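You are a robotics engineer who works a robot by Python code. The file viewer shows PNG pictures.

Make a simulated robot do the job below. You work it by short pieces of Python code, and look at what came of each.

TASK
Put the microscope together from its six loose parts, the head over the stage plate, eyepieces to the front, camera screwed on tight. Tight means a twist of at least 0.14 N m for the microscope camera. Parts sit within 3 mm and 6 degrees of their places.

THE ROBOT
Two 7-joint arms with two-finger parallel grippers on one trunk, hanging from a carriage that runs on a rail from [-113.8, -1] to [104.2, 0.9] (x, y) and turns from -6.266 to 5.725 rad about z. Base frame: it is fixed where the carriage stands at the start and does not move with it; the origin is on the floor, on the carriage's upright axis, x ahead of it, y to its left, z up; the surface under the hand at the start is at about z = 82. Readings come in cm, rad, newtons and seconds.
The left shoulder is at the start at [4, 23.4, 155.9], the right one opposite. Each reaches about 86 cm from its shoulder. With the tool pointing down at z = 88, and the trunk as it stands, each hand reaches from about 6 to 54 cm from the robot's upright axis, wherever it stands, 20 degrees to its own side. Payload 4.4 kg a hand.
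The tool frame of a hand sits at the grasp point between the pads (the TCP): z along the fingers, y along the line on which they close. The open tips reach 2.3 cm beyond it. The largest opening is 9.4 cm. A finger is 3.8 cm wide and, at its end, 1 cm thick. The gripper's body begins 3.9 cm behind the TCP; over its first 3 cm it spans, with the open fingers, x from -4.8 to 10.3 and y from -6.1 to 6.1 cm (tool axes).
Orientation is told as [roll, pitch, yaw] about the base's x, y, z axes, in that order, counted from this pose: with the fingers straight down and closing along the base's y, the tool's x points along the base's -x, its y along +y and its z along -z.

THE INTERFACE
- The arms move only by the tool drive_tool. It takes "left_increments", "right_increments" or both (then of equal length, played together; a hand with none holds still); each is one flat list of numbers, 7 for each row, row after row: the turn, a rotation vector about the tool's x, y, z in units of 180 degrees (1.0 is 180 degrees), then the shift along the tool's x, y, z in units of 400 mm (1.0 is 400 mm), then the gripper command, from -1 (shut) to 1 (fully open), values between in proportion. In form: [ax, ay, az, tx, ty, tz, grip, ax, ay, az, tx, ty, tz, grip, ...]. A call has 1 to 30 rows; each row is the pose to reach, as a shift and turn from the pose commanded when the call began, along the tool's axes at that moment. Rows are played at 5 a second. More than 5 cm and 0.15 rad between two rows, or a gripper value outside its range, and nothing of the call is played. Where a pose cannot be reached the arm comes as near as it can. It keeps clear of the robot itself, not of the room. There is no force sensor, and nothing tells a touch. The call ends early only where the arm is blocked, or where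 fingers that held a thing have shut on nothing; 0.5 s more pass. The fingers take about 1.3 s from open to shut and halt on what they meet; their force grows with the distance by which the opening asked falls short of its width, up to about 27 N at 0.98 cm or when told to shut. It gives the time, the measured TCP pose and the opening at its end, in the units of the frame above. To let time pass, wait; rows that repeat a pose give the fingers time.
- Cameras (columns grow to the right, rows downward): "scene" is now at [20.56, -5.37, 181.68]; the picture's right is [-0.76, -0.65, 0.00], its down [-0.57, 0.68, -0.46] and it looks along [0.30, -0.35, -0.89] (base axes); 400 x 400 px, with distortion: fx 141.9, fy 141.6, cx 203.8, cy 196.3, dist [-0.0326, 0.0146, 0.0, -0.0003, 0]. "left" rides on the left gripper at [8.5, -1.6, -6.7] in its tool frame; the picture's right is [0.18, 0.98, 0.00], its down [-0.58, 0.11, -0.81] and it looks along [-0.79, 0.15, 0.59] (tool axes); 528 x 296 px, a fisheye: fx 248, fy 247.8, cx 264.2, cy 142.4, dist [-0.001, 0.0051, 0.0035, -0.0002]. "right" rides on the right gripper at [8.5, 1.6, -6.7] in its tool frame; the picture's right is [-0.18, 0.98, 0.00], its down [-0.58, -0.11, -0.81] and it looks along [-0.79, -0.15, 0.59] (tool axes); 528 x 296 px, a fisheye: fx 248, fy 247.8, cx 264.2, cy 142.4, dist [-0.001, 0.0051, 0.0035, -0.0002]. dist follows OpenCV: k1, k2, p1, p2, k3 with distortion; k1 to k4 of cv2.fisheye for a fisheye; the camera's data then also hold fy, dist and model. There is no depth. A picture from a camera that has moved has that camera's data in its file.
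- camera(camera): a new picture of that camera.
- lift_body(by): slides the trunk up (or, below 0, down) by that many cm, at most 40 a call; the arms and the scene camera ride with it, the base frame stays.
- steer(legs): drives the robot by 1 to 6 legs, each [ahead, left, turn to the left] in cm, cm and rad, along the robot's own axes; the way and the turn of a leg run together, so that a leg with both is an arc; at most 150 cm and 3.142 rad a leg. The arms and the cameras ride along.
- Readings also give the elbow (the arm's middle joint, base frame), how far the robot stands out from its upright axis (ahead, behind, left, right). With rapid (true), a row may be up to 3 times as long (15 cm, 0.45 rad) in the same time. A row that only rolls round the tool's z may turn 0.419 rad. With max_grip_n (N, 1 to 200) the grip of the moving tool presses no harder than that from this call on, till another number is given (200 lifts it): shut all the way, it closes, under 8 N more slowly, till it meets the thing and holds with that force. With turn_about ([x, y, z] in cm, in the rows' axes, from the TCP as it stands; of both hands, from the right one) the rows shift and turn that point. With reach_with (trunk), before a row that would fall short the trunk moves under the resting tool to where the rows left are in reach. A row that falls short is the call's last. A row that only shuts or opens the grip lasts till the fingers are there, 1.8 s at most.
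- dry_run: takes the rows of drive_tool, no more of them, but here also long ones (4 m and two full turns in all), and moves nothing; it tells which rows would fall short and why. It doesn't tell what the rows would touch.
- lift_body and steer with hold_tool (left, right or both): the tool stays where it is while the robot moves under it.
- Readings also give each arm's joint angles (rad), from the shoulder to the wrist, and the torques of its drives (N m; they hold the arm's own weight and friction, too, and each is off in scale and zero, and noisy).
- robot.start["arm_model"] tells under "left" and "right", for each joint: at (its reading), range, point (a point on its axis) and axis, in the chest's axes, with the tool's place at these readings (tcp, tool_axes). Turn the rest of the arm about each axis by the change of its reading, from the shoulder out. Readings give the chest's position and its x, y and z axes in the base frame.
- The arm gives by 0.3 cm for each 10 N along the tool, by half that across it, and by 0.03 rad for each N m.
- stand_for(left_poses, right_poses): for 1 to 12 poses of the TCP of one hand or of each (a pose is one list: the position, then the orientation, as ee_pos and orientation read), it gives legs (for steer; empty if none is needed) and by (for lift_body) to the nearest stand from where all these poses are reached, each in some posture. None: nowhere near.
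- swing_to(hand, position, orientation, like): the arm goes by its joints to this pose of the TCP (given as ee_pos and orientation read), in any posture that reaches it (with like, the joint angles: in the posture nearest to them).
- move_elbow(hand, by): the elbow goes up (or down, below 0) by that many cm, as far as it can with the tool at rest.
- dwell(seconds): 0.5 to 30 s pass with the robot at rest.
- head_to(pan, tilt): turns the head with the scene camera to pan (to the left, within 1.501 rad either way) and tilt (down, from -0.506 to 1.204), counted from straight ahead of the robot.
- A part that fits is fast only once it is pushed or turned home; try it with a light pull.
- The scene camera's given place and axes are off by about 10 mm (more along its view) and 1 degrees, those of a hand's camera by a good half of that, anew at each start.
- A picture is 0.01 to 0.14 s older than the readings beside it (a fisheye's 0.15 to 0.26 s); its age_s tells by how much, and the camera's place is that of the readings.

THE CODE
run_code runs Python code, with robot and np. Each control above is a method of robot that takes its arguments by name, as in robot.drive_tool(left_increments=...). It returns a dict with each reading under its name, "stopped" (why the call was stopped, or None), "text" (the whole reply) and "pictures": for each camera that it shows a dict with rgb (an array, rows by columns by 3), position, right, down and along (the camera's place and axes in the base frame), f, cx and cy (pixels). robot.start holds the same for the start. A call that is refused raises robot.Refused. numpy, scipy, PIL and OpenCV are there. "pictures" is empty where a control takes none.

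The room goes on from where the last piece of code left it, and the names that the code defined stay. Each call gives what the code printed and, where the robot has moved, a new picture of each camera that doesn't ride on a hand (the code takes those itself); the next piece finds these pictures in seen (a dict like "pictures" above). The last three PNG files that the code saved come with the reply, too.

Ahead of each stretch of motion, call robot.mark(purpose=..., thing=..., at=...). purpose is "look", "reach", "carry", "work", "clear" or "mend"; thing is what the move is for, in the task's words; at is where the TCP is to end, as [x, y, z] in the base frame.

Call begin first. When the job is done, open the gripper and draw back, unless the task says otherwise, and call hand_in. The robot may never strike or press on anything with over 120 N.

Request:
begin()

```text
The code runs in /workdir/runs/start0.
clock: 0.0
left_ee_pos: [44.45, 6.49, 107.63]
left_orientation: [0.0, -0.001, 0.001]
left_width: 9.4
left_joint angles: [0.237, -0.016, -0.473, 1.562, 0.096, -1.78, 0.485]
left_joint torques: [14.29, -5.06, 1.19, 9.02, 0.02, 0.01, 0.02]
left_elbow: [15.67, 21.5, 120.54]
right_ee_pos: [39.57, -34.11, 109.31]
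right_orientation: [-0.001, -0.001, 0.001]
right_width: 9.41
right_joint angles: [0.003, 0.372, -0.03, 1.824, 0.382, -1.799, 0.12]
right_joint torques: [8.96, 5.76, 3.91, 5.94, -0.05, 0.07, 0.08]
right_elbow: [7.05, -37.11, 121.1]
trunk travel left (down, up): [-69.6, 7.4]
robot x, y, heading: [0.22, 0.17, -0.004]
stands out: [49.6, 9.4, 29.9, 43.7]
chest position: [-0.06, 0.09, 155.82]
chest axes: [[1.0, 0.0, 0.0], [0.0, 1.0, 0.0], [0.0, 0.0, 1.0]]
head pan, tilt: [-0.867, 1.094]
at 0 s; pictures: scene
```

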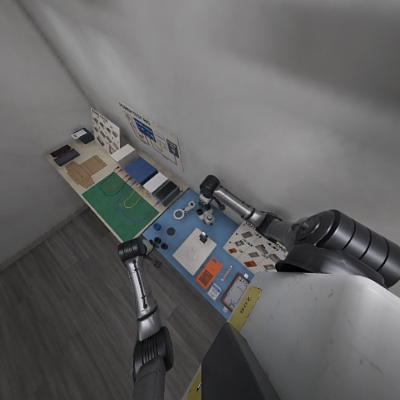

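```python
from PIL import Image
import cv2, json
s=robot.start
for k,v in s.items():
    if k not in('pictures',): print(k, v)
def save(p,name,scale=2,crop=None):
    im=p['rgb']
    if crop: im=im[crop[1]:crop[3],crop[0]:crop[2]]
    im=cv2.resize(im,None,fx=scale,fy=scale,interpolation=cv2.INTER_CUBIC)
    Image.fromarray(im).save(name)
P={}
for c in ['scene','left','right']:
    r=robot.camera(camera=c); P[c]=r['pictures'][c]
    print({k:v for k,v in P[c].items() if k!='rgb'})
save(P['scene'],'s.png',6,(120,160,290,330))
save(P['left'],'l.png',2);save(P['right'],'r.png',2)
```

```text
stopped None
text clock: 0.0
left_ee_pos: [44.45, 6.49, 107.63]
left_orientation: [0.0, -0.001, 0.001]
left_width: 9.4
left_joint angles: [0.237, -0.016, -0.473, 1.562, 0.096, -1.78, 0.485]
left_joint torques: [14.29, -5.06, 1.19, 9.02, 0.02, 0.01, 0.02]
left_elbow: [15.67, 21.5, 120.54]
right_ee_pos: [39.57, -34.11, 109.31]
right_orientation: [-0.001, -0.001, 0.001]
right_width: 9.41
right_joint angles: [0.003, 0.372, -0.03, 1.824, 0.382, -1.799, 0.12]
right_joint torques: [8.96, 5.76, 3.91, 5.94, -0.05, 0.07, 0.08]
right_elbow: [7.05, -37.11, 121.1]
trunk travel left (down, up): [-69.6, 7.4]
robot x, y, heading: [0.22, 0.17, -0.004]
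stands out: [49.6, 9.4, 29.9, 43.7]
chest position: [-0.06, 0.09, 155.82]
chest axes: [[1.0, 0.0, 0.0], [0.0, 1.0, 0.0], [0.0, 0.0, 1.0]]
head pan, tilt: [-0.867, 1.094]
clock 0.0
left_ee_pos [44.45, 6.49, 107.63]
left_orientation [0.0, -0.001, 0.001]
left_width 9.4
left_joint angles [0.237, -0.016, -0.473, 1.562, 0.096, -1.78, 0.485]
left_joint torques [14.29, -5.06, 1.19, 9.02, 0.02, 0.01, 0.02]
left_elbow [15.67, 21.5, 120.54]
right_ee_pos [39.57, -34.11, 109.31]
right_orientation [-0.001, -0.001, 0.001]
right_width 9.41
right_joint angles [0.003, 0.372, -0.03, 1.824, 0.382, -1.799, 0.12]
right_joint torques [8.96, 5.76, 3.91, 5.94, -0.05, 0.07, 0.08]
right_elbow [7.05, -37.11, 121.1]
trunk travel left (down, up) [-69.6, 7.4]
robot x, y, heading [0.22, 0.17, -0.004]
stands out [49.6, 9.4, 29.9, 43.7]
chest position [-0.06, 0.09, 155.82]
chest axes [[1.0, 0.0, 0.0], [0.0, 1.0, 0.0], [0.0, 0.0, 1.0]]
head pan, tilt [-0.867, 1.094]
arm_model {'left': {'at': [0.23789, -0.01606, -0.47368, 1.56137, 0.09582, -1.77971, 0.4852], 'range': [[-1.15192, 2.96706], [-0.40143, 2.56563], [-2.56563, 2.56563], [0.03491, 2.51327], [-2.86234, 2.86234], [-2.00713, 2.00713], [-3.00197, 3.00197]], 'point': [[4.0, 16.14, 0.0], [4.0, 23.43, 0.0], [6.65, 23.26, -10.92], [15.52, 21.41, -35.71], [25.25, 16.62, -36.59], [44.4, 6.52, -32.0], [44.4, 6.52, -37.5]], 'axis': [[0.0, -1.0, 0.0], [0.9718, 0.0, 0.2356], [-0.2356, 0.016, 0.9717], [-0.4466, -0.8898, -0.0936], [-0.8653, 0.4562, -0.2076], [-0.4663, -0.8846, 0.0], [-0.0001, 0.0, 1.0]], 'slides': [False, False, False, False, False, False, False], 'tcp': [44.4, 6.52, -48.2], 'tool_axes': [[-1.0, -0.0001, -0.0001], [-0.0001, 1.0, 0.0], [0.0001, 0.0, -1.0]]}, 'right': {'at': [0.00401, 0.37228, -0.0295, 1.823, 0.38258, -1.79891, 0.12095], 'range': [[-1.15192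, 2.96706], [-0.40143, 2.56563], [-2.56563, 2.56563], [0.03491, 2.51327], [-2.86234, 2.86234], [-2.00713, 2.00713], [-3.00197, 3.00197]], 'point': [[4.0, -16.14, 0.0], [4.0, -23.44, 0.0], [4.04, -27.52, -10.46], [7.26, -36.97, -34.9], [18.13, -36.83, -35.38], [39.53, -34.23, -30.38], [39.53, -34.23, -35.88]], 'axis': [[0.0, -1.0, 0.0], [-1.0, 0.0, -0.0039], [0.0037, -0.3637, -0.9315], [0.0281, -0.9311, 0.3637], [0.967, 0.1174, 0.2259], [0.1205, -0.9927, 0.0], [-0.0003, 0.0, -1.0]], 'slides': [False, False, False, False, False, False, False], 'tcp': [39.53, -34.23, -46.58], 'tool_axes': [[-1.0, 0.0001, 0.0003], [0.0001, 1.0, 0.0], [-0.0003, 0.0, -1.0]]}}
{'position': array([ 20.56,  -5.37, 181.68]), 'right': array([-0.7629, -0.6465,  0.    ]), 'down': array([-0.5746,  0.678 , -0.4584]), 'along': array([ 0.2964, -0.3497, -0.8887]), 'f': 141.9, 'cx': 203.8, 'cy': 196.3, 'fy': 141.6, 'dist': array([-0.0326,  0.0146,  0.    , -0.0003,  0.    ]), 'model': 'radial', 'age_s': 0.03}
{'position': array([ 35.91,   5.07, 114.43]), 'right': array([-0.1866,  0.9824, -0.0018]), 'down': array([0.5804, 0.1118, 0.8066]), 'along': array([ 0.7927,  0.1495, -0.591 ]), 'f': 248.0, 'cx': 264.2, 'cy': 142.4, 'fy': 247.8, 'dist': array([-0.001 ,  0.0051,  0.0035, -0.0002]), 'model': 'fisheye', 'age_s': 0.221}
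{'position': array([ 30.96, -32.52, 115.9 ]), 'right': array([1.842e-01, 9.829e-01, 7.000e-04]), 'down': array([ 0.5807, -0.1094,  0.8068]), 'along': array([ 0.793 , -0.1482, -0.5909]), 'f': 248.0, 'cx': 264.2, 'cy': 142.4, 'fy': 247.8, 'dist': array([-0.001 ,  0.0051,  0.0035, -0.0002]), 'model': 'fisheye', 'age_s': 0.244}
at 0 s; pictures: s.png, l.png, r.png
```

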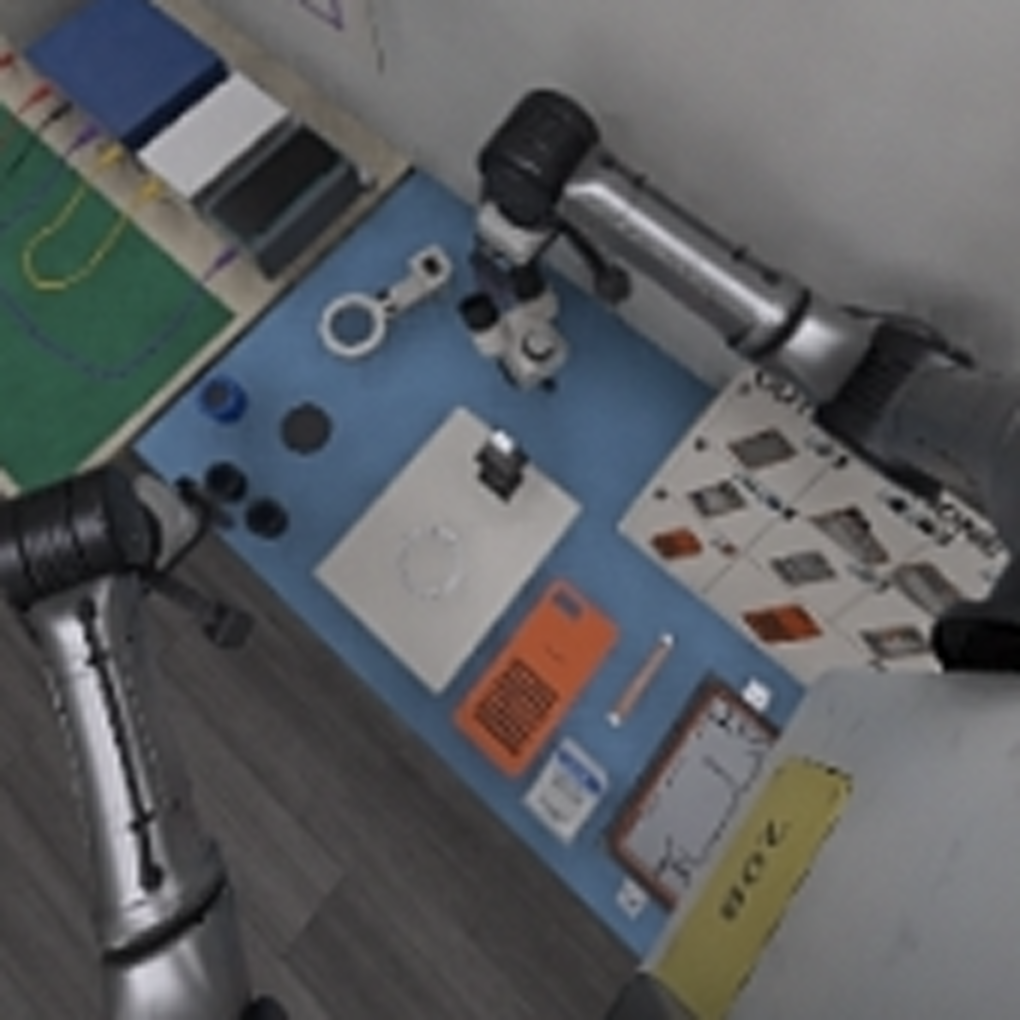

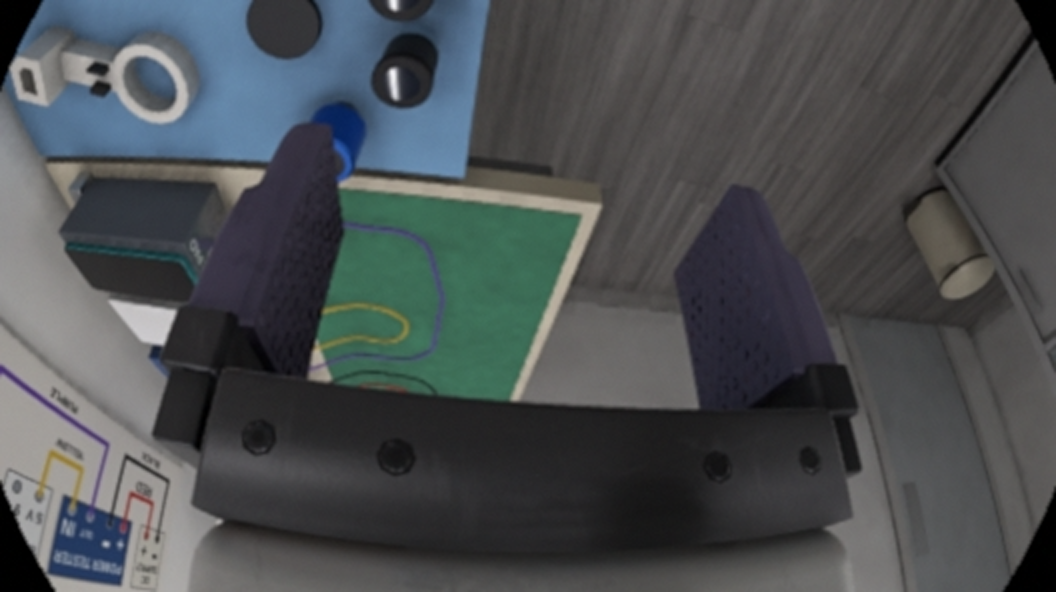

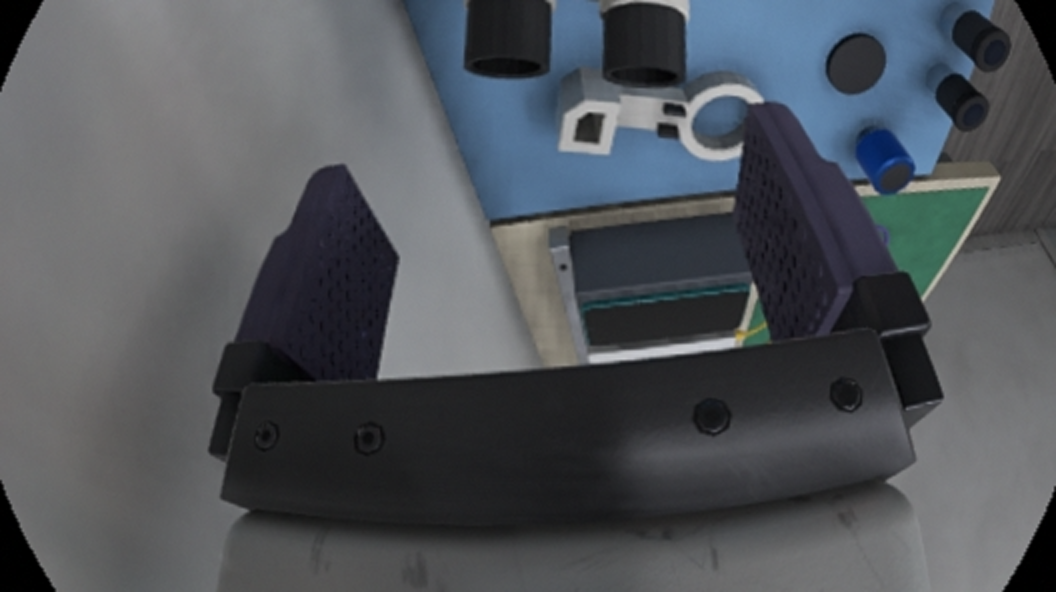

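```python
from scipy.spatial.transform import Rotation as Rot
from scipy.optimize import least_squares
np.set_printoptions(precision=3,suppress=True,linewidth=160)
def KD(p):
    return np.array([[p['f'],0,p['cx']],[0,p['fy'],p['cy']],[0,0,1.]]),np.array(p['dist'],float)
def RC(p): return np.array([p['right'],p['down'],p['along']],float)
def proj(p,X):
    X=np.atleast_2d(np.array(X,float)); Xc=(X-p['position'])@RC(p).T
    K,D=KD(p)
    if p['model']=='fisheye':
        r=np.hypot(Xc[:,0],Xc[:,1])+1e-12; th=np.arctan2(r,Xc[:,2])
        td=th*(1+D[0]*th**2+D[1]*th**4+D[2]*th**6+D[3]*th**8)
        x=Xc[:,0]/r*td;y=Xc[:,1]/r*td
    else:
        a=Xc[:,0]/Xc[:,2];b=Xc[:,1]/Xc[:,2];r2=a*a+b*b
        k=1+D[0]*r2+D[1]*r2**2+D[4]*r2**3
        x=a*k+2*D[2]*a*b+D[3]*(r2+2*a*a);y=b*k+D[2]*(r2+2*b*b)+2*D[3]*a*b
    return np.stack([K[0,0]*x+K[0,2],K[1,1]*y+K[1,2]],1)
def ray(p,uv):
    uv=np.atleast_2d(np.array(uv,float));K,D=KD(p)
    if p['model']=='fisheye':
        x=(uv[:,0]-K[0,2])/K[0,0];y=(uv[:,1]-K[1,2])/K[1,1];td=np.hypot(x,y)+1e-12;th=td.copy()
        for i in range(20): th=td/(1+D[0]*th**2+D[1]*th**4+D[2]*th**6+D[3]*th**8)
        d=np.stack([np.sin(th)*x/td,np.sin(th)*y/td,np.cos(th)],1)
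    else:
        n=cv2.undistortPoints(uv.reshape(-1,1,2),K,D).reshape(-1,2)
        d=np.c_[n,np.ones(len(n))];d/=np.linalg.norm(d,axis=1)[:,None]
    return d@RC(p)
def onz(p,uv,z):
    d=ray(p,uv);t=(z-p['position'][2])/d[:,2];return p['position']+d*t[:,None]
def tri(obs):
    A=np.zeros((3,3));b=np.zeros(3)
    for p,uv in obs:
        d=ray(p,uv)[0];M=np.eye(3)-np.outer(d,d);A+=M;b+=M@p['position']
    X=np.linalg.solve(A,b)
    return X,[ (proj(p,X)[0]-uv).round(1) for p,uv in obs]
def shot(c,n=6):
    ps=[robot.camera(camera=c)['pictures'][c] for i in range(n)]
    p=dict(ps[-1]);p['rgb']=np.clip(np.mean([q['rgb'].astype(float) for q in ps],0)+.5,0,255).astype(np.uint8);return p
def ortho(p,z,x0,x1,y0,y1,ppc=16,name=None,grid=5,gam=1.0):
    xs=np.arange(x0,x1,1/ppc);ys=np.arange(y1,y0,-1/ppc)
    X,Y=np.meshgrid(xs,ys);uv=proj(p,np.c_[X.ravel(),Y.ravel(),np.full(X.size,z)]).astype(np.float32)
    im=cv2.remap(p['rgb'],uv[:,0].reshape(X.shape),uv[:,1].reshape(X.shape),cv2.INTER_CUBIC)
    im=(255*(im/255.)**gam).astype(np.uint8)
    if grid:
        ov=im.copy()
        for x in np.arange(np.ceil(x0/grid)*grid,x1,grid):
            c=int(round((x-x0)*ppc));cv2.line(ov,(c,0),(c,im.shape[0]),(255,255,0),1)
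        for y in np.arange(np.ceil(y0/grid)*grid,y1,grid):
            c=int(round((y1-y)*ppc));cv2.line(ov,(0,c),(im.shape[1],c),(255,255,0),1)
        im=cv2.addWeighted(im,.7,ov,.3,0)
        for x in np.arange(np.ceil(x0/grid)*grid,x1,grid):
            cv2.putText(im,'%g'%x,(int((x-x0)*ppc)+2,12),0,.45,(255,255,0),1)
        for y in np.arange(np.ceil(y0/grid)*grid,y1,grid):
            cv2.putText(im,'%g'%y,(2,int((y1-y)*ppc)-2),0,.45,(255,255,0),1)
    if name: Image.fromarray(im).save(name)
    return im
def view(p,name,crop=None,scale=4,gam=1.0,lines=None,tick=20):
    im=p['rgb'];H,W=im.shape[:2]
    if crop is None: crop=(0,0,W,H)
    im=im[crop[1]:crop[3],crop[0]:crop[2]]
    im=cv2.resize(im,None,fx=scale,fy=scale,interpolation=cv2.INTER_CUBIC)
    im=(255*(im/255.)**gam).astype(np.uint8).copy()
    T=lambda uv:((np.array(uv)-np.array(crop[:2])+.5)*scale-.5)
    if lines:
        for L in lines:
            col=(255,0,0)
            if isinstance(L,tuple): L,col=L
            q=T(proj(p,L))
            if len(q)==1: cv2.circle(im,tuple(int(a) for a in q[0]),3,col,-1)
            else: cv2.polylines(im,[(q*16).astype(np.int32)],False,col,1,cv2.LINE_AA,4)
    for u in range((crop[0]//tick+1)*tick,crop[2],tick):
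        c=int(T([u,0])[0]);cv2.line(im,(c,0),(c,8),(255,255,0),1);cv2.putText(im,str(u),(c-12,20),0,.4,(255,255,0),1)
    for v in range((crop[1]//tick+1)*tick,crop[3],tick):
        c=int(T([0,v])[1]);cv2.line(im,(0,c),(8,c),(255,255,0),1);cv2.putText(im,str(v),(10,c+4),0,.4,(255,255,0),1)
    if name: Image.fromarray(im).save(name)
    return im
S0=shot('scene',12);L0=shot('left');R0=shot('right')
print(robot.camera(camera='scene')['clock'])
ortho(S0,82,-10,60,-50,10,14,'o.png')
view(L0,'l.png',(0,0,260,110),5,.7);view(R0,'r.png',(210,0,528,120),4,.7)
```

```text
Traceback (most recent call last):
  File "code2", line 80, in <module>
    print(robot.camera(camera='scene')['clock'])
          ~~~~~~~~~~~~~~~~~~~~~~~~~~~~^^^^^^^^^
KeyError: 'clock'
at 0 s; pictures: none, as the robot has not moved
```

```python
ortho(S0,82,-10,60,-50,10,14,'o.png')
view(L0,'l.png',(0,0,260,110),5,.7);view(R0,'r.png',(210,0,528,120),4,.7)
print(robot.camera(camera='scene')['text'])
```

```text
taken
at 0 s; pictures: o.png, l.png, r.png
```

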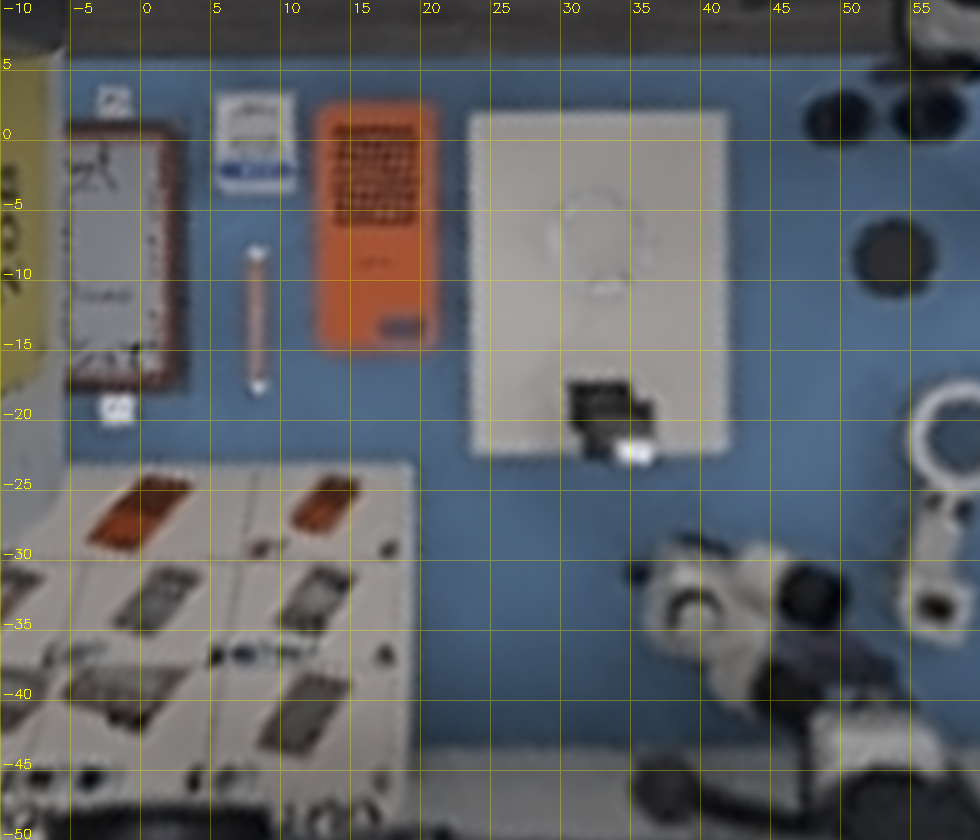

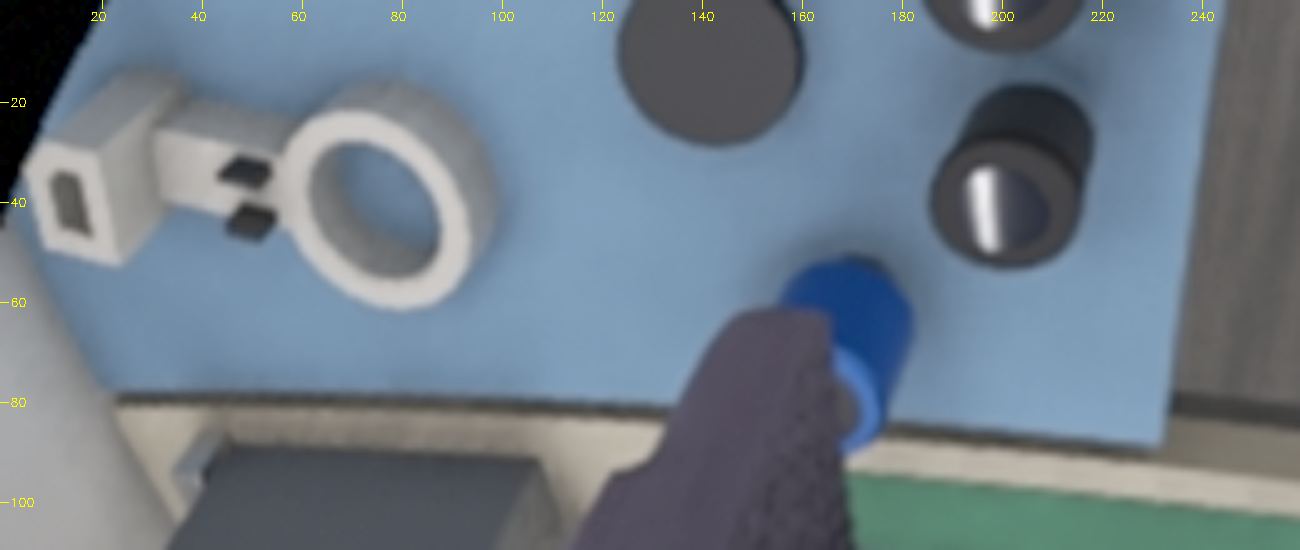

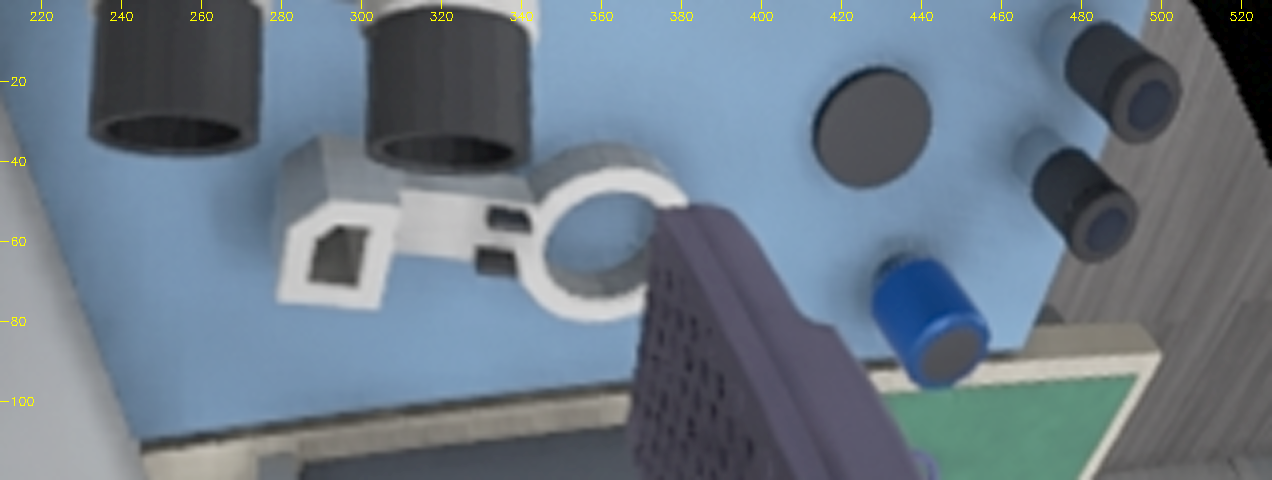

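```python
view(S0,'s.png',(140,185,230,285),11,.8,tick=10)
view(L0,'l.png',(0,160,120,296),6,1)
view(S0,'s2.png',(105,90,195,180),10,.8,tick=10)
print('plate',tri([(L0,(142.3,10)),(R0,(427.7,32)),(S0,(170.4,231))]))
print('eye2 top',tri([(L0,(200.6,40)),(R0,(486,57))]))
print('ring top',tri([(L0,(74.5,41.2)),(R0,(361,61))]))
print('socket top',tri([(L0,(13.5,40)),(R0,(294,63.5))]))
print('mat corner',tri([(L0,(231.5,88.5)),(R0,(466,87))]))
print('mat corner back',tri([(L0,(23,78.5)),(R0,(245,109.5))]))
print('wood corner',tri([(L0,(300.5,101.5)),(R0,(499.5,88))]))
```

```text
plate (array([51.682, -8.87 , 82.808]), [array([4.2, 5.4]), array([-0.3,  6.3]), array([2.5, 1.3])])
eye2 top (array([51.5  ,  0.373, 88.589]), [array([ 0.4, -1.7]), array([-0.1,  1.3])])
ring top (array([ 54.738, -21.438,  84.7  ]), [array([ 0.2, -1.6]), array([0.1, 1.6])])
socket top (array([ 51.761, -32.177,  87.788]), [array([ 0.2, -1.9]), array([0.2, 2.1])])
mat corner (array([63.485,  4.769, 83.288]), [array([ 0.2, -1.2]), array([0., 1.])])
mat corner back (array([ 64.986, -42.66 ,  82.484]), [array([ 0.2, -1.7]), array([0.2, 1.8])])
wood corner (array([64.594, 17.042, 82.914]), [array([ 0.2, -1.1]), array([0. , 0.8])])
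at 0 s; pictures: s.png, l.png, s2.png
```

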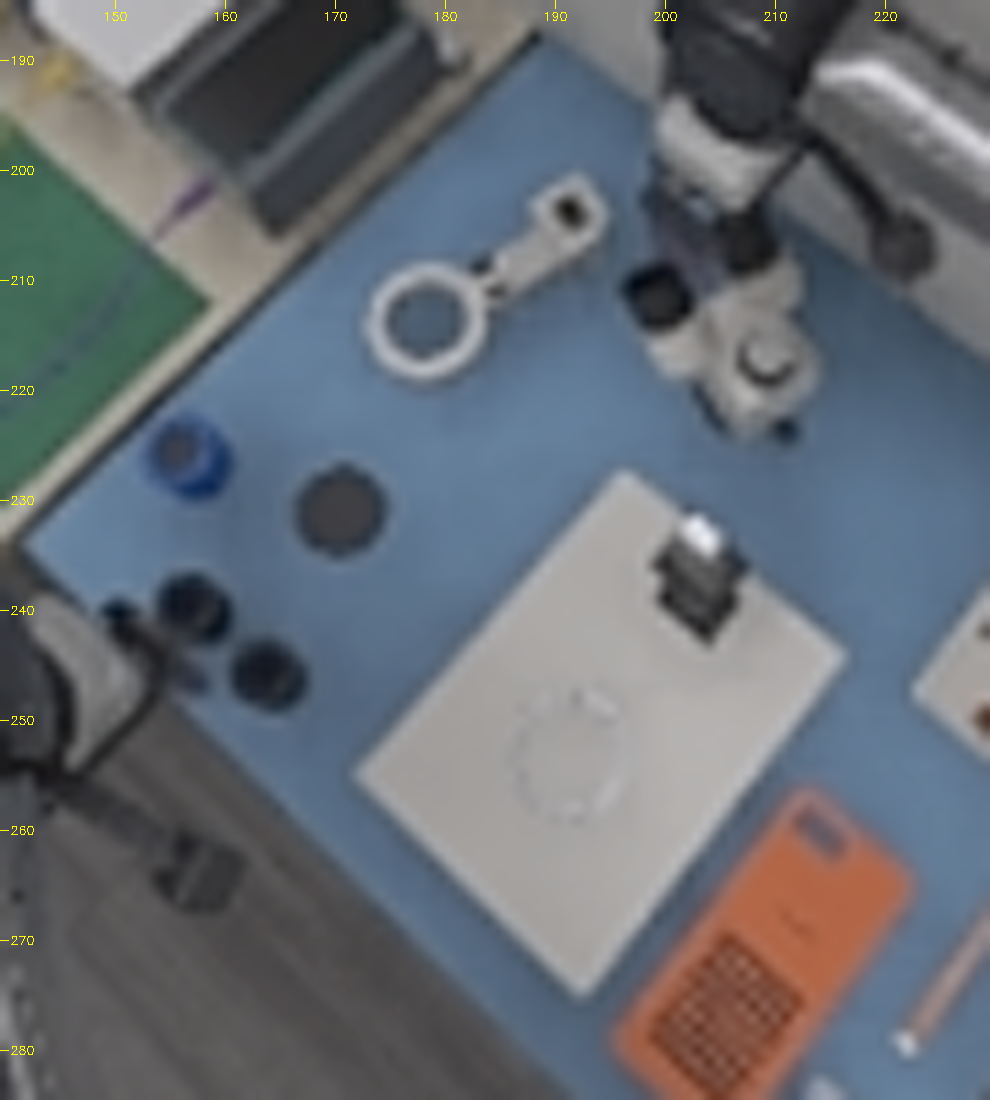

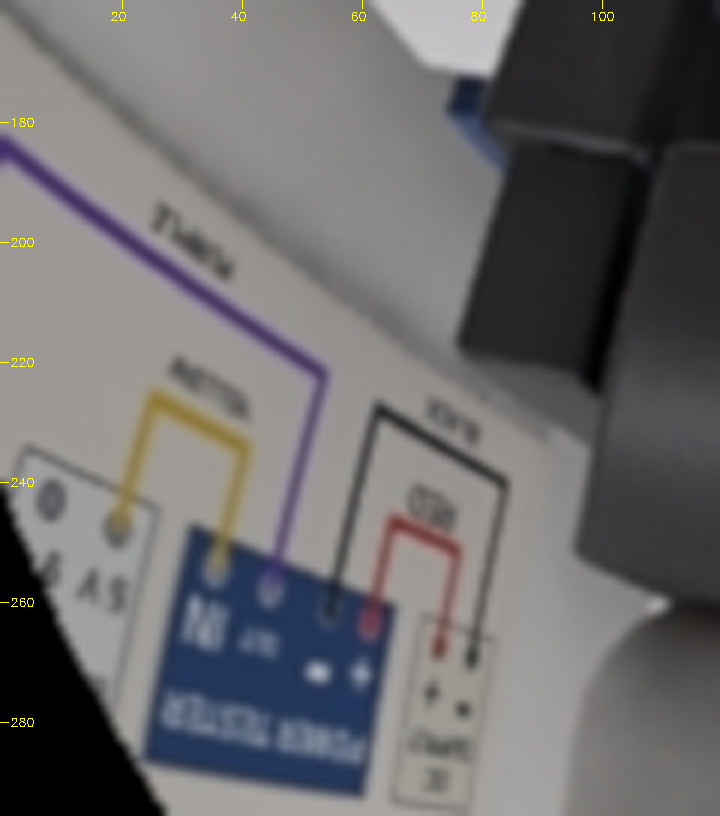

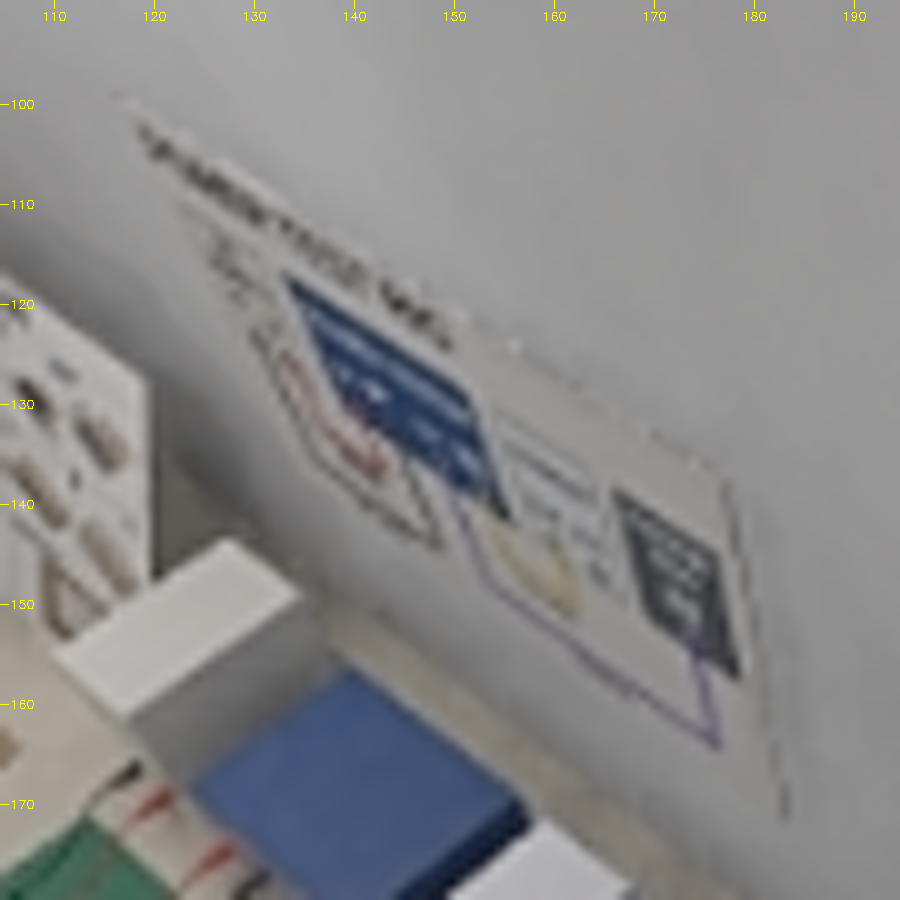

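```python
print('purple1',tri([(L0,(0.5,184)),(S0,(176.2,164))]))
print('blue1',tri([(L0,(31.5,247)),(S0,(155.7,142))]))
print('blue2',tri([(L0,(23.5,286.5)),(S0,(151.2,129))]))
print('blue3',tri([(L0,(60,292.5)),(S0,(132.8,116.3))]))
print('plate',tri([(L0,(142.3,10)),(R0,(427.7,32))]))
for n,X in dict(ring=[54.738,-21.438,84.7],sock=[51.761,-32.177,87.788],mc=[63.485,4.769,83.288],mb=[64.986,-42.66,82.484]).items(): print(n,proj(S0,X))
AM=robot.start['arm_model']
R0T=np.diag([-1.,1,-1])
def rpy2R(o): return Rot.from_euler('xyz',o).as_matrix()@R0T
def R2rpy(R): return Rot.from_matrix(R@R0T).as_euler('xyz')
def fk(h,q,chest=(0,0,155.82),hd=0):
    m=AM[h];R=np.eye(3);t=np.zeros(3);pts=[]
    for i in range(7):
        p=np.array(m['point'][i]);a=np.array(m['axis'][i]);a=a/np.linalg.norm(a)
        pts.append(R@p+t)
        Ri=Rot.from_rotvec(a*(q[i]-m['at'][i])).as_matrix()
        t=R@(p-Ri@p)+t;R=R@Ri
    C=Rot.from_euler('z',hd).as_matrix();c=np.array(chest)
    return C@(R@np.array(m['tcp'])+t)+c, C@R@np.array(m['tool_axes']).T, np.array(pts)@C.T+c
def ik(h,pos,R,chest,hd=0,q0=None):
    m=AM[h];q0=np.array(m['at'] if q0 is None else q0);lo,hi=np.array(m['range']).T
    def f(q):
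        p,Rq,_=fk(h,q,chest,hd);return np.r_[p-pos,30*Rot.from_matrix(Rq@R.T).as_rotvec(),0.05*(q-q0)]
    r=least_squares(f,np.clip(q0,lo+.04,hi-.04),bounds=(lo+.03,hi-.03));return r.x,np.linalg.norm(r.fun[:6]),fk(h,r.x,chest,hd)[2][3]
tests=[('left',[51.5,-8.9,85],[0,0,0]),('left',[31,-7.5,87],[0,0,0]),('left',[31,-7.5,87],[0,0,-1.57]),('left',[59,-4,89],[0,0,0]),('left',[31,-7.5,118],[0,0,0]),
('left',[28,2,116],[-.6,0,0]),('left',[34,2,116],[0,-.6,-1.57]),('left',[52,-27,87],[0,0,-1.7]),('left',[31,-14,108],[0,0,-1.57]),
('right',[53,-27,87],[0,0,-1.8]),('right',[52,-32,88],[0,0,-.27]),('right',[31,-18.5,108],[0,0,0]),('right',[31,-14,108],[0,0,-1.57]),('right',[36,-30,93],[0,0,-.5]),('right',[31,-7.5,112],[0,0,1.57])]
for ch in [(0,0,155.8),(10,0,155.8),(10,0,150)]:
    print(ch)
    for h,p,o in tests:
        q,e,el=ik(h,np.array(p),rpy2R(o),ch);print(h,p,o,q.round(2),round(e,2),el.round(0))
```

```text
purple1 (array([ 77.06 , -43.583, 103.469]), [array([3.1, 3.5]), array([1.5, 0.4])])
blue1 (array([ 95.041, -43.793, 112.761]), [array([3. , 2.4]), array([1.5, 0.2])])
blue2 (array([ 94.587, -43.501, 123.44 ]), [array([2.3, 1.6]), array([1.2, 0.1])])
blue3 (array([114.029, -44.038, 123.428]), [array([2.1, 1.3]), array([1.3, 0.1])])
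plate (array([50.477, -9.271, 83.095]), [array([ 0.2, -1.3]), array([-0. ,  1.1])])
ring [[181.989 215.616]]
sock [[194.803 205.922]]
mc [[146.464 236.053]]
mb [[191.662 189.692]]
(0, 0, 155.8)
left [51.5, -8.9, 85] [0, 0, 0] [ 0.63 -0.37 -0.56  0.18  0.08 -0.8   0.61] 8.42 [ 26.   8. 130.]
left [31, -7.5, 87] [0, 0, 0] [ 0.14 -0.26 -0.66  0.82 -0.14 -1.1   0.76] 0.0 [ 11.  12. 121.]
left [31, -7.5, 87] [0, 0, -1.57] [ 0.25 -0.17 -1.01  0.82  0.14 -1.1  -0.62] 0.0 [ 15.  15. 121.]
left [59, -4, 89] [0, 0, 0] [ 0.73 -0.32 -0.31  0.18 -0.03 -0.86  0.46] 8.68 [ 30.  11. 132.]
left [31, -7.5, 118] [0, 0, 0] [ 0.52  0.06 -1.2   1.88  0.55 -1.98  1.38] 0.0 [ 24.  23. 124.]
left [28, 2, 116] [-0.6, 0, 0] [-0.22 -0.03 -0.38  2.19  0.46 -1.76  0.5 ] 0.0 [ -1.  21. 119.]
left [34, 2, 116] [0, -0.6, -1.57] [ 0.15  0.32 -0.69  2.05  0.77 -1.48 -0.69] 0.0 [ 12.  33. 120.]
left [52, -27, 87] [0, 0, -1.7] [ 0.72 -0.37 -1.57  0.44  0.85 -0.83 -0.68] 16.48 [ 26.   7. 130.]
left [31, -14, 108] [0, 0, -1.57] [ 0.34 -0.13 -1.13  1.48  0.26 -1.74 -0.4 ] 0.0 [ 17.  16. 122.]
right [53, -27, 87] [0, 0, -1.8] [ 0.66  0.04  0.13  0.18 -0.06 -0.83  1.72] 1.6 [ 29. -25. 128.]
right [52, -32, 88] [0, 0, -0.27] [ 0.67  0.14 -0.18  0.18  0.3  -0.84  0.13] 0.67 [ 29. -28. 128.]
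right [31, -18.5, 108] [0, 0, 0] [-0.17  0.17 -0.29  2.05  0.12 -1.83  0.35] 0.0 [  1. -29. 119.]
right [31, -14, 108] [0, 0, -1.57] [-0.24 -0.37  0.    2.02 -0.37 -1.75  1.41] 0.0 [ -1. -10. 121.]
right [36, -30, 93] [0, 0, -0.5] [-0.07  0.15  0.    1.44  0.15 -1.37  0.48] 0.0 [  5. -29. 119.]
right [31, -7.5, 112] [0, 0, 1.57] [ 0.16  0.32 -0.84  2.05  0.35 -1.91 -0.61] 0.0 [ 12. -33. 120.]
(10, 0, 155.8)
left [51.5, -8.9, 85] [0, 0, 0] [ 0.57 -0.37 -1.25  0.18  0.6  -0.77  0.8 ] 3.23 [ 33.   7. 128.]
left [31, -7.5, 87] [0, 0, 0] [-0.1  -0.19 -0.76  1.08 -0.23 -1.15  0.85] 0.0 [ 13.  14. 119.]
left [31, -7.5, 87] [0, 0, -1.57] [ 0.1  -0.05 -1.17  1.08  0.08 -1.17 -0.43] 0.0 [ 19.  19. 119.]
left [59, -4, 89] [0, 0, 0] [ 0.64 -0.36 -0.32  0.18 -0.1  -0.87  0.53] 2.6 [ 37.   9. 130.]
left [31, -7.5, 118] [0, 0, 0] [-0.37 -0.37 -0.79  2.07 -0.57 -1.98  0.46] 0.42 [  4.   8. 123.]
left [28, 2, 116] [-0.6, 0, 0] [-0.46  0.09 -0.51  2.37  0.37 -1.63  0.56] 0.0 [ -0.  25. 121.]
left [34, 2, 116] [0, -0.6, -1.57] [ 0.04  0.47 -0.88  2.27  0.63 -1.38 -0.5 ] 0.0 [ 17.  38. 121.]
left [52, -27, 87] [0, 0, -1.7] [ 0.61 -0.37 -1.57  0.53  0.71 -0.89 -0.55] 12.29 [ 33.   7. 128.]
left [31, -14, 108] [0, 0, -1.57] [ 0.21 -0.08 -1.29  1.67  0.18 -1.8  -0.24] 0.0 [ 23.  17. 120.]
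right [53, -27, 87] [0, 0, -1.8] [ 0.22 -0.04  0.23  0.92 -0.1  -1.13  1.63] 0.0 [ 25. -22. 120.]
right [52, -32, 88] [0, 0, -0.27] [ 0.17  0.19 -0.08  0.99  0.22 -1.16  0.23] 0.0 [ 23. -30. 120.]
right [31, -18.5, 108] [0, 0, 0] [-0.45  0.21 -0.31  2.25  0.05 -1.75  0.38] 0.0 [  1. -30. 121.]
right [31, -14, 108] [0, 0, -1.57] [-0.55 -0.37 -0.07  2.22 -0.35 -1.65  1.4 ] 0.0 [ -1. -10. 124.]
right [36, -30, 93] [0, 0, -0.5] [-0.33  0.13  0.05  1.66  0.14 -1.34  0.46] 0.0 [  5. -28. 120.]
right [31, -7.5, 112] [0, 0, 1.57] [-0.02  0.38 -0.96  2.25  0.21 -1.92 -0.5 ] 0.0 [ 15. -35. 120.]
(10, 0, 150)
left [51.5, -8.9, 85] [0, 0, 0] [ 0.45 -0.37 -0.58  0.47 -0.04 -1.05  0.7 ] 0.0 [ 31.   8. 120.]
left [31, -7.5, 87] [0, 0, 0] [-0.16 -0.14 -0.79  1.35 -0.22 -1.35  0.83] 0.0 [ 10.  16. 113.]
left [31, -7.5, 87] [0, 0, -1.57] [ 0.11  0.02 -1.21  1.35  0.11 -1.37 -0.38] 0.0 [ 19.  21. 113.]
left [59, -4, 89] [0, 0, 0] [ 0.55 -0.29 -0.51  0.54  0.04 -1.15  0.56] 0.0 [ 35.  11. 121.]
left [31, -7.5, 118] [0, 0, 0] [ 0.77  0.04 -1.53  2.16  0.86 -1.98  1.95] 0.0 [ 40.  22. 123.]
left [28, 2, 116] [-0.6, 0, 0] [ 0.25  0.57 -1.21  2.48  0.55 -1.38  1.45] 1.08 [ 23.  41. 118.]
left [34, 2, 116] [0, -0.6, -1.57] [ 0.09  0.42 -0.84  2.41  0.67 -1.56 -0.41] 0.0 [ 19.  37. 115.]
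left [52, -27, 87] [0, 0, -1.7] [ 0.67 -0.37 -1.57  0.61  0.75 -1.   -0.51] 9.44 [ 35.   7. 124.]
left [31, -14, 108] [0, 0, -1.57] [ 0.26 -0.1  -1.29  1.8   0.24 -1.96 -0.19] 0.0 [ 24.  17. 115.]
right [53, -27, 87] [0, 0, -1.8] [ 0.15 -0.1   0.27  1.22 -0.14 -1.34  1.58] 0.0 [ 23. -21. 114.]
right [52, -32, 88] [0, 0, -0.27] [ 0.1   0.22 -0.07  1.27  0.23 -1.36  0.27] 0.0 [ 21. -31. 114.]
right [31, -18.5, 108] [0, 0, 0] [-0.41  0.21 -0.31  2.41  0.07 -1.95  0.4 ] 0.0 [  2. -30. 115.]
right [31, -14, 108] [0, 0, -1.57] [-0.53 -0.37 -0.14  2.37 -0.4  -1.84  1.39] 0.0 [ -1.  -9. 118.]
right [36, -30, 93] [0, 0, -0.5] [-0.36  0.13  0.07  1.87  0.15 -1.51  0.47] 0.0 [  4. -29. 114.]
right [31, -7.5, 112] [0, 0, 1.57] [ 0.35  0.48 -1.25  2.39  0.52 -1.98 -0.09] 0.0 [ 27. -38. 118.]
at 0 s; pictures: none, as the robot has not moved
```

```python
CMD={h:dict(p=np.array(robot.start[h+'_ee_pos'],float),R=R0T.copy(),g=1.0) for h in('left','right')}
LAST=robot.start; LOG=[]
def w2g(w): return float(np.clip(2*w/9.4-1,-1,1))
def path(h,wps,n=None,v=3.0,w=0.12,g=None,gspan=(0,1),blend=True,ease=True):
    """wps: list of (pos,R). returns list of (p,R,g) rows, smooth and eased"""
    c=CMD[h];Ps=[c['p']]+[np.array(a,float) for a,b in wps];Rs=[c['R']]
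    for a,b in wps: Rs.append(Rs[-1] if b is None else (rpy2R(b) if np.shape(b)==(3,) else b))
    d=[max(np.linalg.norm(Ps[i+1]-Ps[i])/v,Rot.from_matrix(Rs[i].T@Rs[i+1]).magnitude()/w,1e-4) for i in range(len(wps))]
    s=np.r_[0,np.cumsum(d)]
    if n is None: n=max(2,int(np.ceil(s[-1]*(1.3 if ease else 1)+(1 if ease else 0))))
    t=np.arange(1,n+1)/n
    if ease:
        a=.23;vm=1/(1-a);u=np.where(t<a,vm*t*t/(2*a),np.where(t>1-a,1-vm*(1-t)**2/(2*a),vm*(t-a/2)))
    else: u=t
    from scipy.spatial.transform import Slerp
    sl=Slerp(s,Rot.from_matrix(np.array(Rs)));Ps=np.array(Ps);out=[]
    for ti,ui in zip(t,u):
        si=min(ui*s[-1],s[-1]);r=min(0.7 if blend else 0,si,s[-1]-si);ss=np.linspace(si-r,si+r,9)
        p=np.array([np.interp(ss,s,Ps[:,k]).mean() for k in range(3)])
        gi=c['g'] if g is None else c['g']+(g-c['g'])*np.clip((ti-gspan[0])/(gspan[1]-gspan[0]),0,1)
        out.append((p,sl([si]).as_matrix()[0],float(gi)))
    return out
def inc(h,rows):
    c=CMD[h];o=[]
    for p,R,g in rows: o+=list(Rot.from_matrix(c['R'].T@R).as_rotvec()/np.pi)+list(c['R'].T@(p-c['p'])/40)+[g]
    return [float(x) for x in o]
def rep(r,hs=('left','right')):
    print('t',r['clock'],'stopped',r['stopped'],'chest',r.get('chest position'))
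    for h in hs:
        print(h,r[h+'_ee_pos'],r[h+'_orientation'],'w',r[h+'_width'],'err',(np.array(r[h+'_ee_pos'])-CMD[h]['p']).round(2),'elbow',r[h+'_elbow'],'\n   q',r[h+'_joint angles'],'tau',r[h+'_joint torques'])
def dry(**k):
    r=robot.dry_run(**{h+'_increments':inc(h,rows) for h,rows in k.items()});print(r['text']);return r
def go(left=None,right=None,quiet=False,**kw):
    global LAST
    k={h:rows for h,rows in(('left',left),('right',right)) if rows}
    r=robot.drive_tool(**{h+'_increments':inc(h,rows) for h,rows in k.items()},**kw)
    for h,rows in k.items(): CMD[h]=dict(p=rows[-1][0].copy(),R=rows[-1][1].copy(),g=rows[-1][2])
    LAST=r;LOG.append(({h:dict(CMD[h]) for h in CMD},{a:b for a,b in r.items() if a!='pictures'}))
    if r['stopped']: print(r['text'])
    if not quiet: rep(r,list(k))
    return r
PIC={}
def snap(name,h,n=6):
    p=shot(h,n);p['hand']=h
    if h!='scene':
        p['tcp']=np.array(LAST[h+'_ee_pos']);p['rpy']=np.array(LAST[h+'_orientation']);p['w']=LAST[h+'_width'];p['cmd']=dict(CMD[h]);p['q']=LAST[h+'_joint angles'];p['chest']=LAST['chest position']
    PIC[name]=p;return p
snap('L0','left');snap('R0','right');PIC['S0']=S0
rl=path('left',[([36,11,108],[0,-.26,-1.57])]);rr=path('right',[([40,-17,104],[0,0,0])],n=len(rl))
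rr=path('right',[([39.8,-24,108.5],None),([40,-15,103],[0,0,0])],n=len(rl))
print(len(rl));dry(left=rl,right=rr)
print('tube',tri([(R0,(321.5,37)),(S0,(199+3.5,211.5+2))]))
```

```text
19
every row is in reach
tube (array([ 41.993, -29.263,  96.55 ]), [array([ 2.7, -4.5]), array([-0.1, -0.7])])
at 0 s; pictures: scene
```

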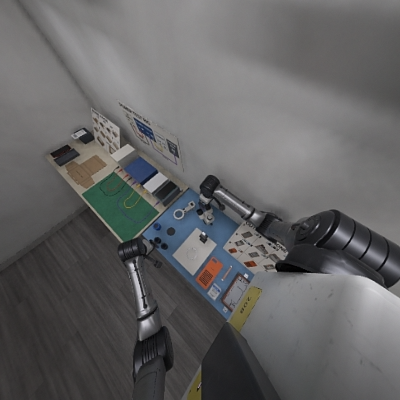

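```python
rl=path('left',[([36,11,108],[0,-.26,-1.57])]);rr=path('right',[([41,-14,106],[0,0,0])],n=len(rl))
robot.mark(purpose='reach',thing='stage plate',at=[50.5,-9.3,85])
r=go(left=rl,right=rr)
print(r['pictures'].keys())
snap('L1','left');snap('R1','right');snap('S1','scene',12)
view(PIC['L1'],'l.png',None,3,.8);view(PIC['R1'],'r.png',None,3,.8);view(PIC['S1'],'s.png',(170,190,230,250),14,.8,tick=10)
for n in['L0','L1','R0','R1']:
    p=PIC[n];R=rpy2R(p['rpy']);print(n,R.T@(p['position']-p['tcp']),p['cmd']['R'].T@(p['position']-p['cmd']['p']),(RC(p)@R).round(4).ravel())
```

```text
t 4.2 stopped None chest [-0.06, 0.1, 155.82]
left [35.98, 11.17, 107.97] [0.001, -0.26, -1.571] w 9.4 err [-0.02  0.17 -0.03] elbow [12.81, 38.4, 122.72] 
   q [0.192, 0.466, -0.768, 1.894, 0.646, -1.496, -0.738] tau [11.67, 2.29, 4.54, 7.9, 0.18, 0.03, 0.03]
right [40.79, -14.07, 106.06] [-0.001, -0.001, 0.001] w 9.41 err [-0.21 -0.07  0.06] elbow [10.23, -24.92, 118.91] 
   q [0.091, 0.075, -0.34, 1.709, 0.103, -1.77, 0.354] tau [9.89, -2.4, 1.82, 6.12, 0.02, 0.1, 0.02]
dict_keys([])
L0 [ 8.535 -1.411 -6.809] [ 8.54 -1.42 -6.8 ] [ 0.186  0.983  0.002 -0.581  0.111 -0.806 -0.792  0.149  0.592]
L1 [ 8.443 -1.675 -6.811] [ 8.617 -1.692 -6.825] [ 0.186  0.983  0.001 -0.582  0.111 -0.806 -0.792  0.15   0.592]
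R0 [ 8.602  1.592 -6.6  ] [ 8.61  1.59 -6.59] [-0.185  0.983 -0.002 -0.581 -0.111 -0.806 -0.792 -0.148  0.592]
R1 [ 8.392  1.582 -6.61 ] [ 8.61  1.51 -6.66] [-0.185  0.983 -0.    -0.584 -0.11  -0.804 -0.79  -0.148  0.595]
at 4 s; pictures: scene, l.png, r.png, s.png
```

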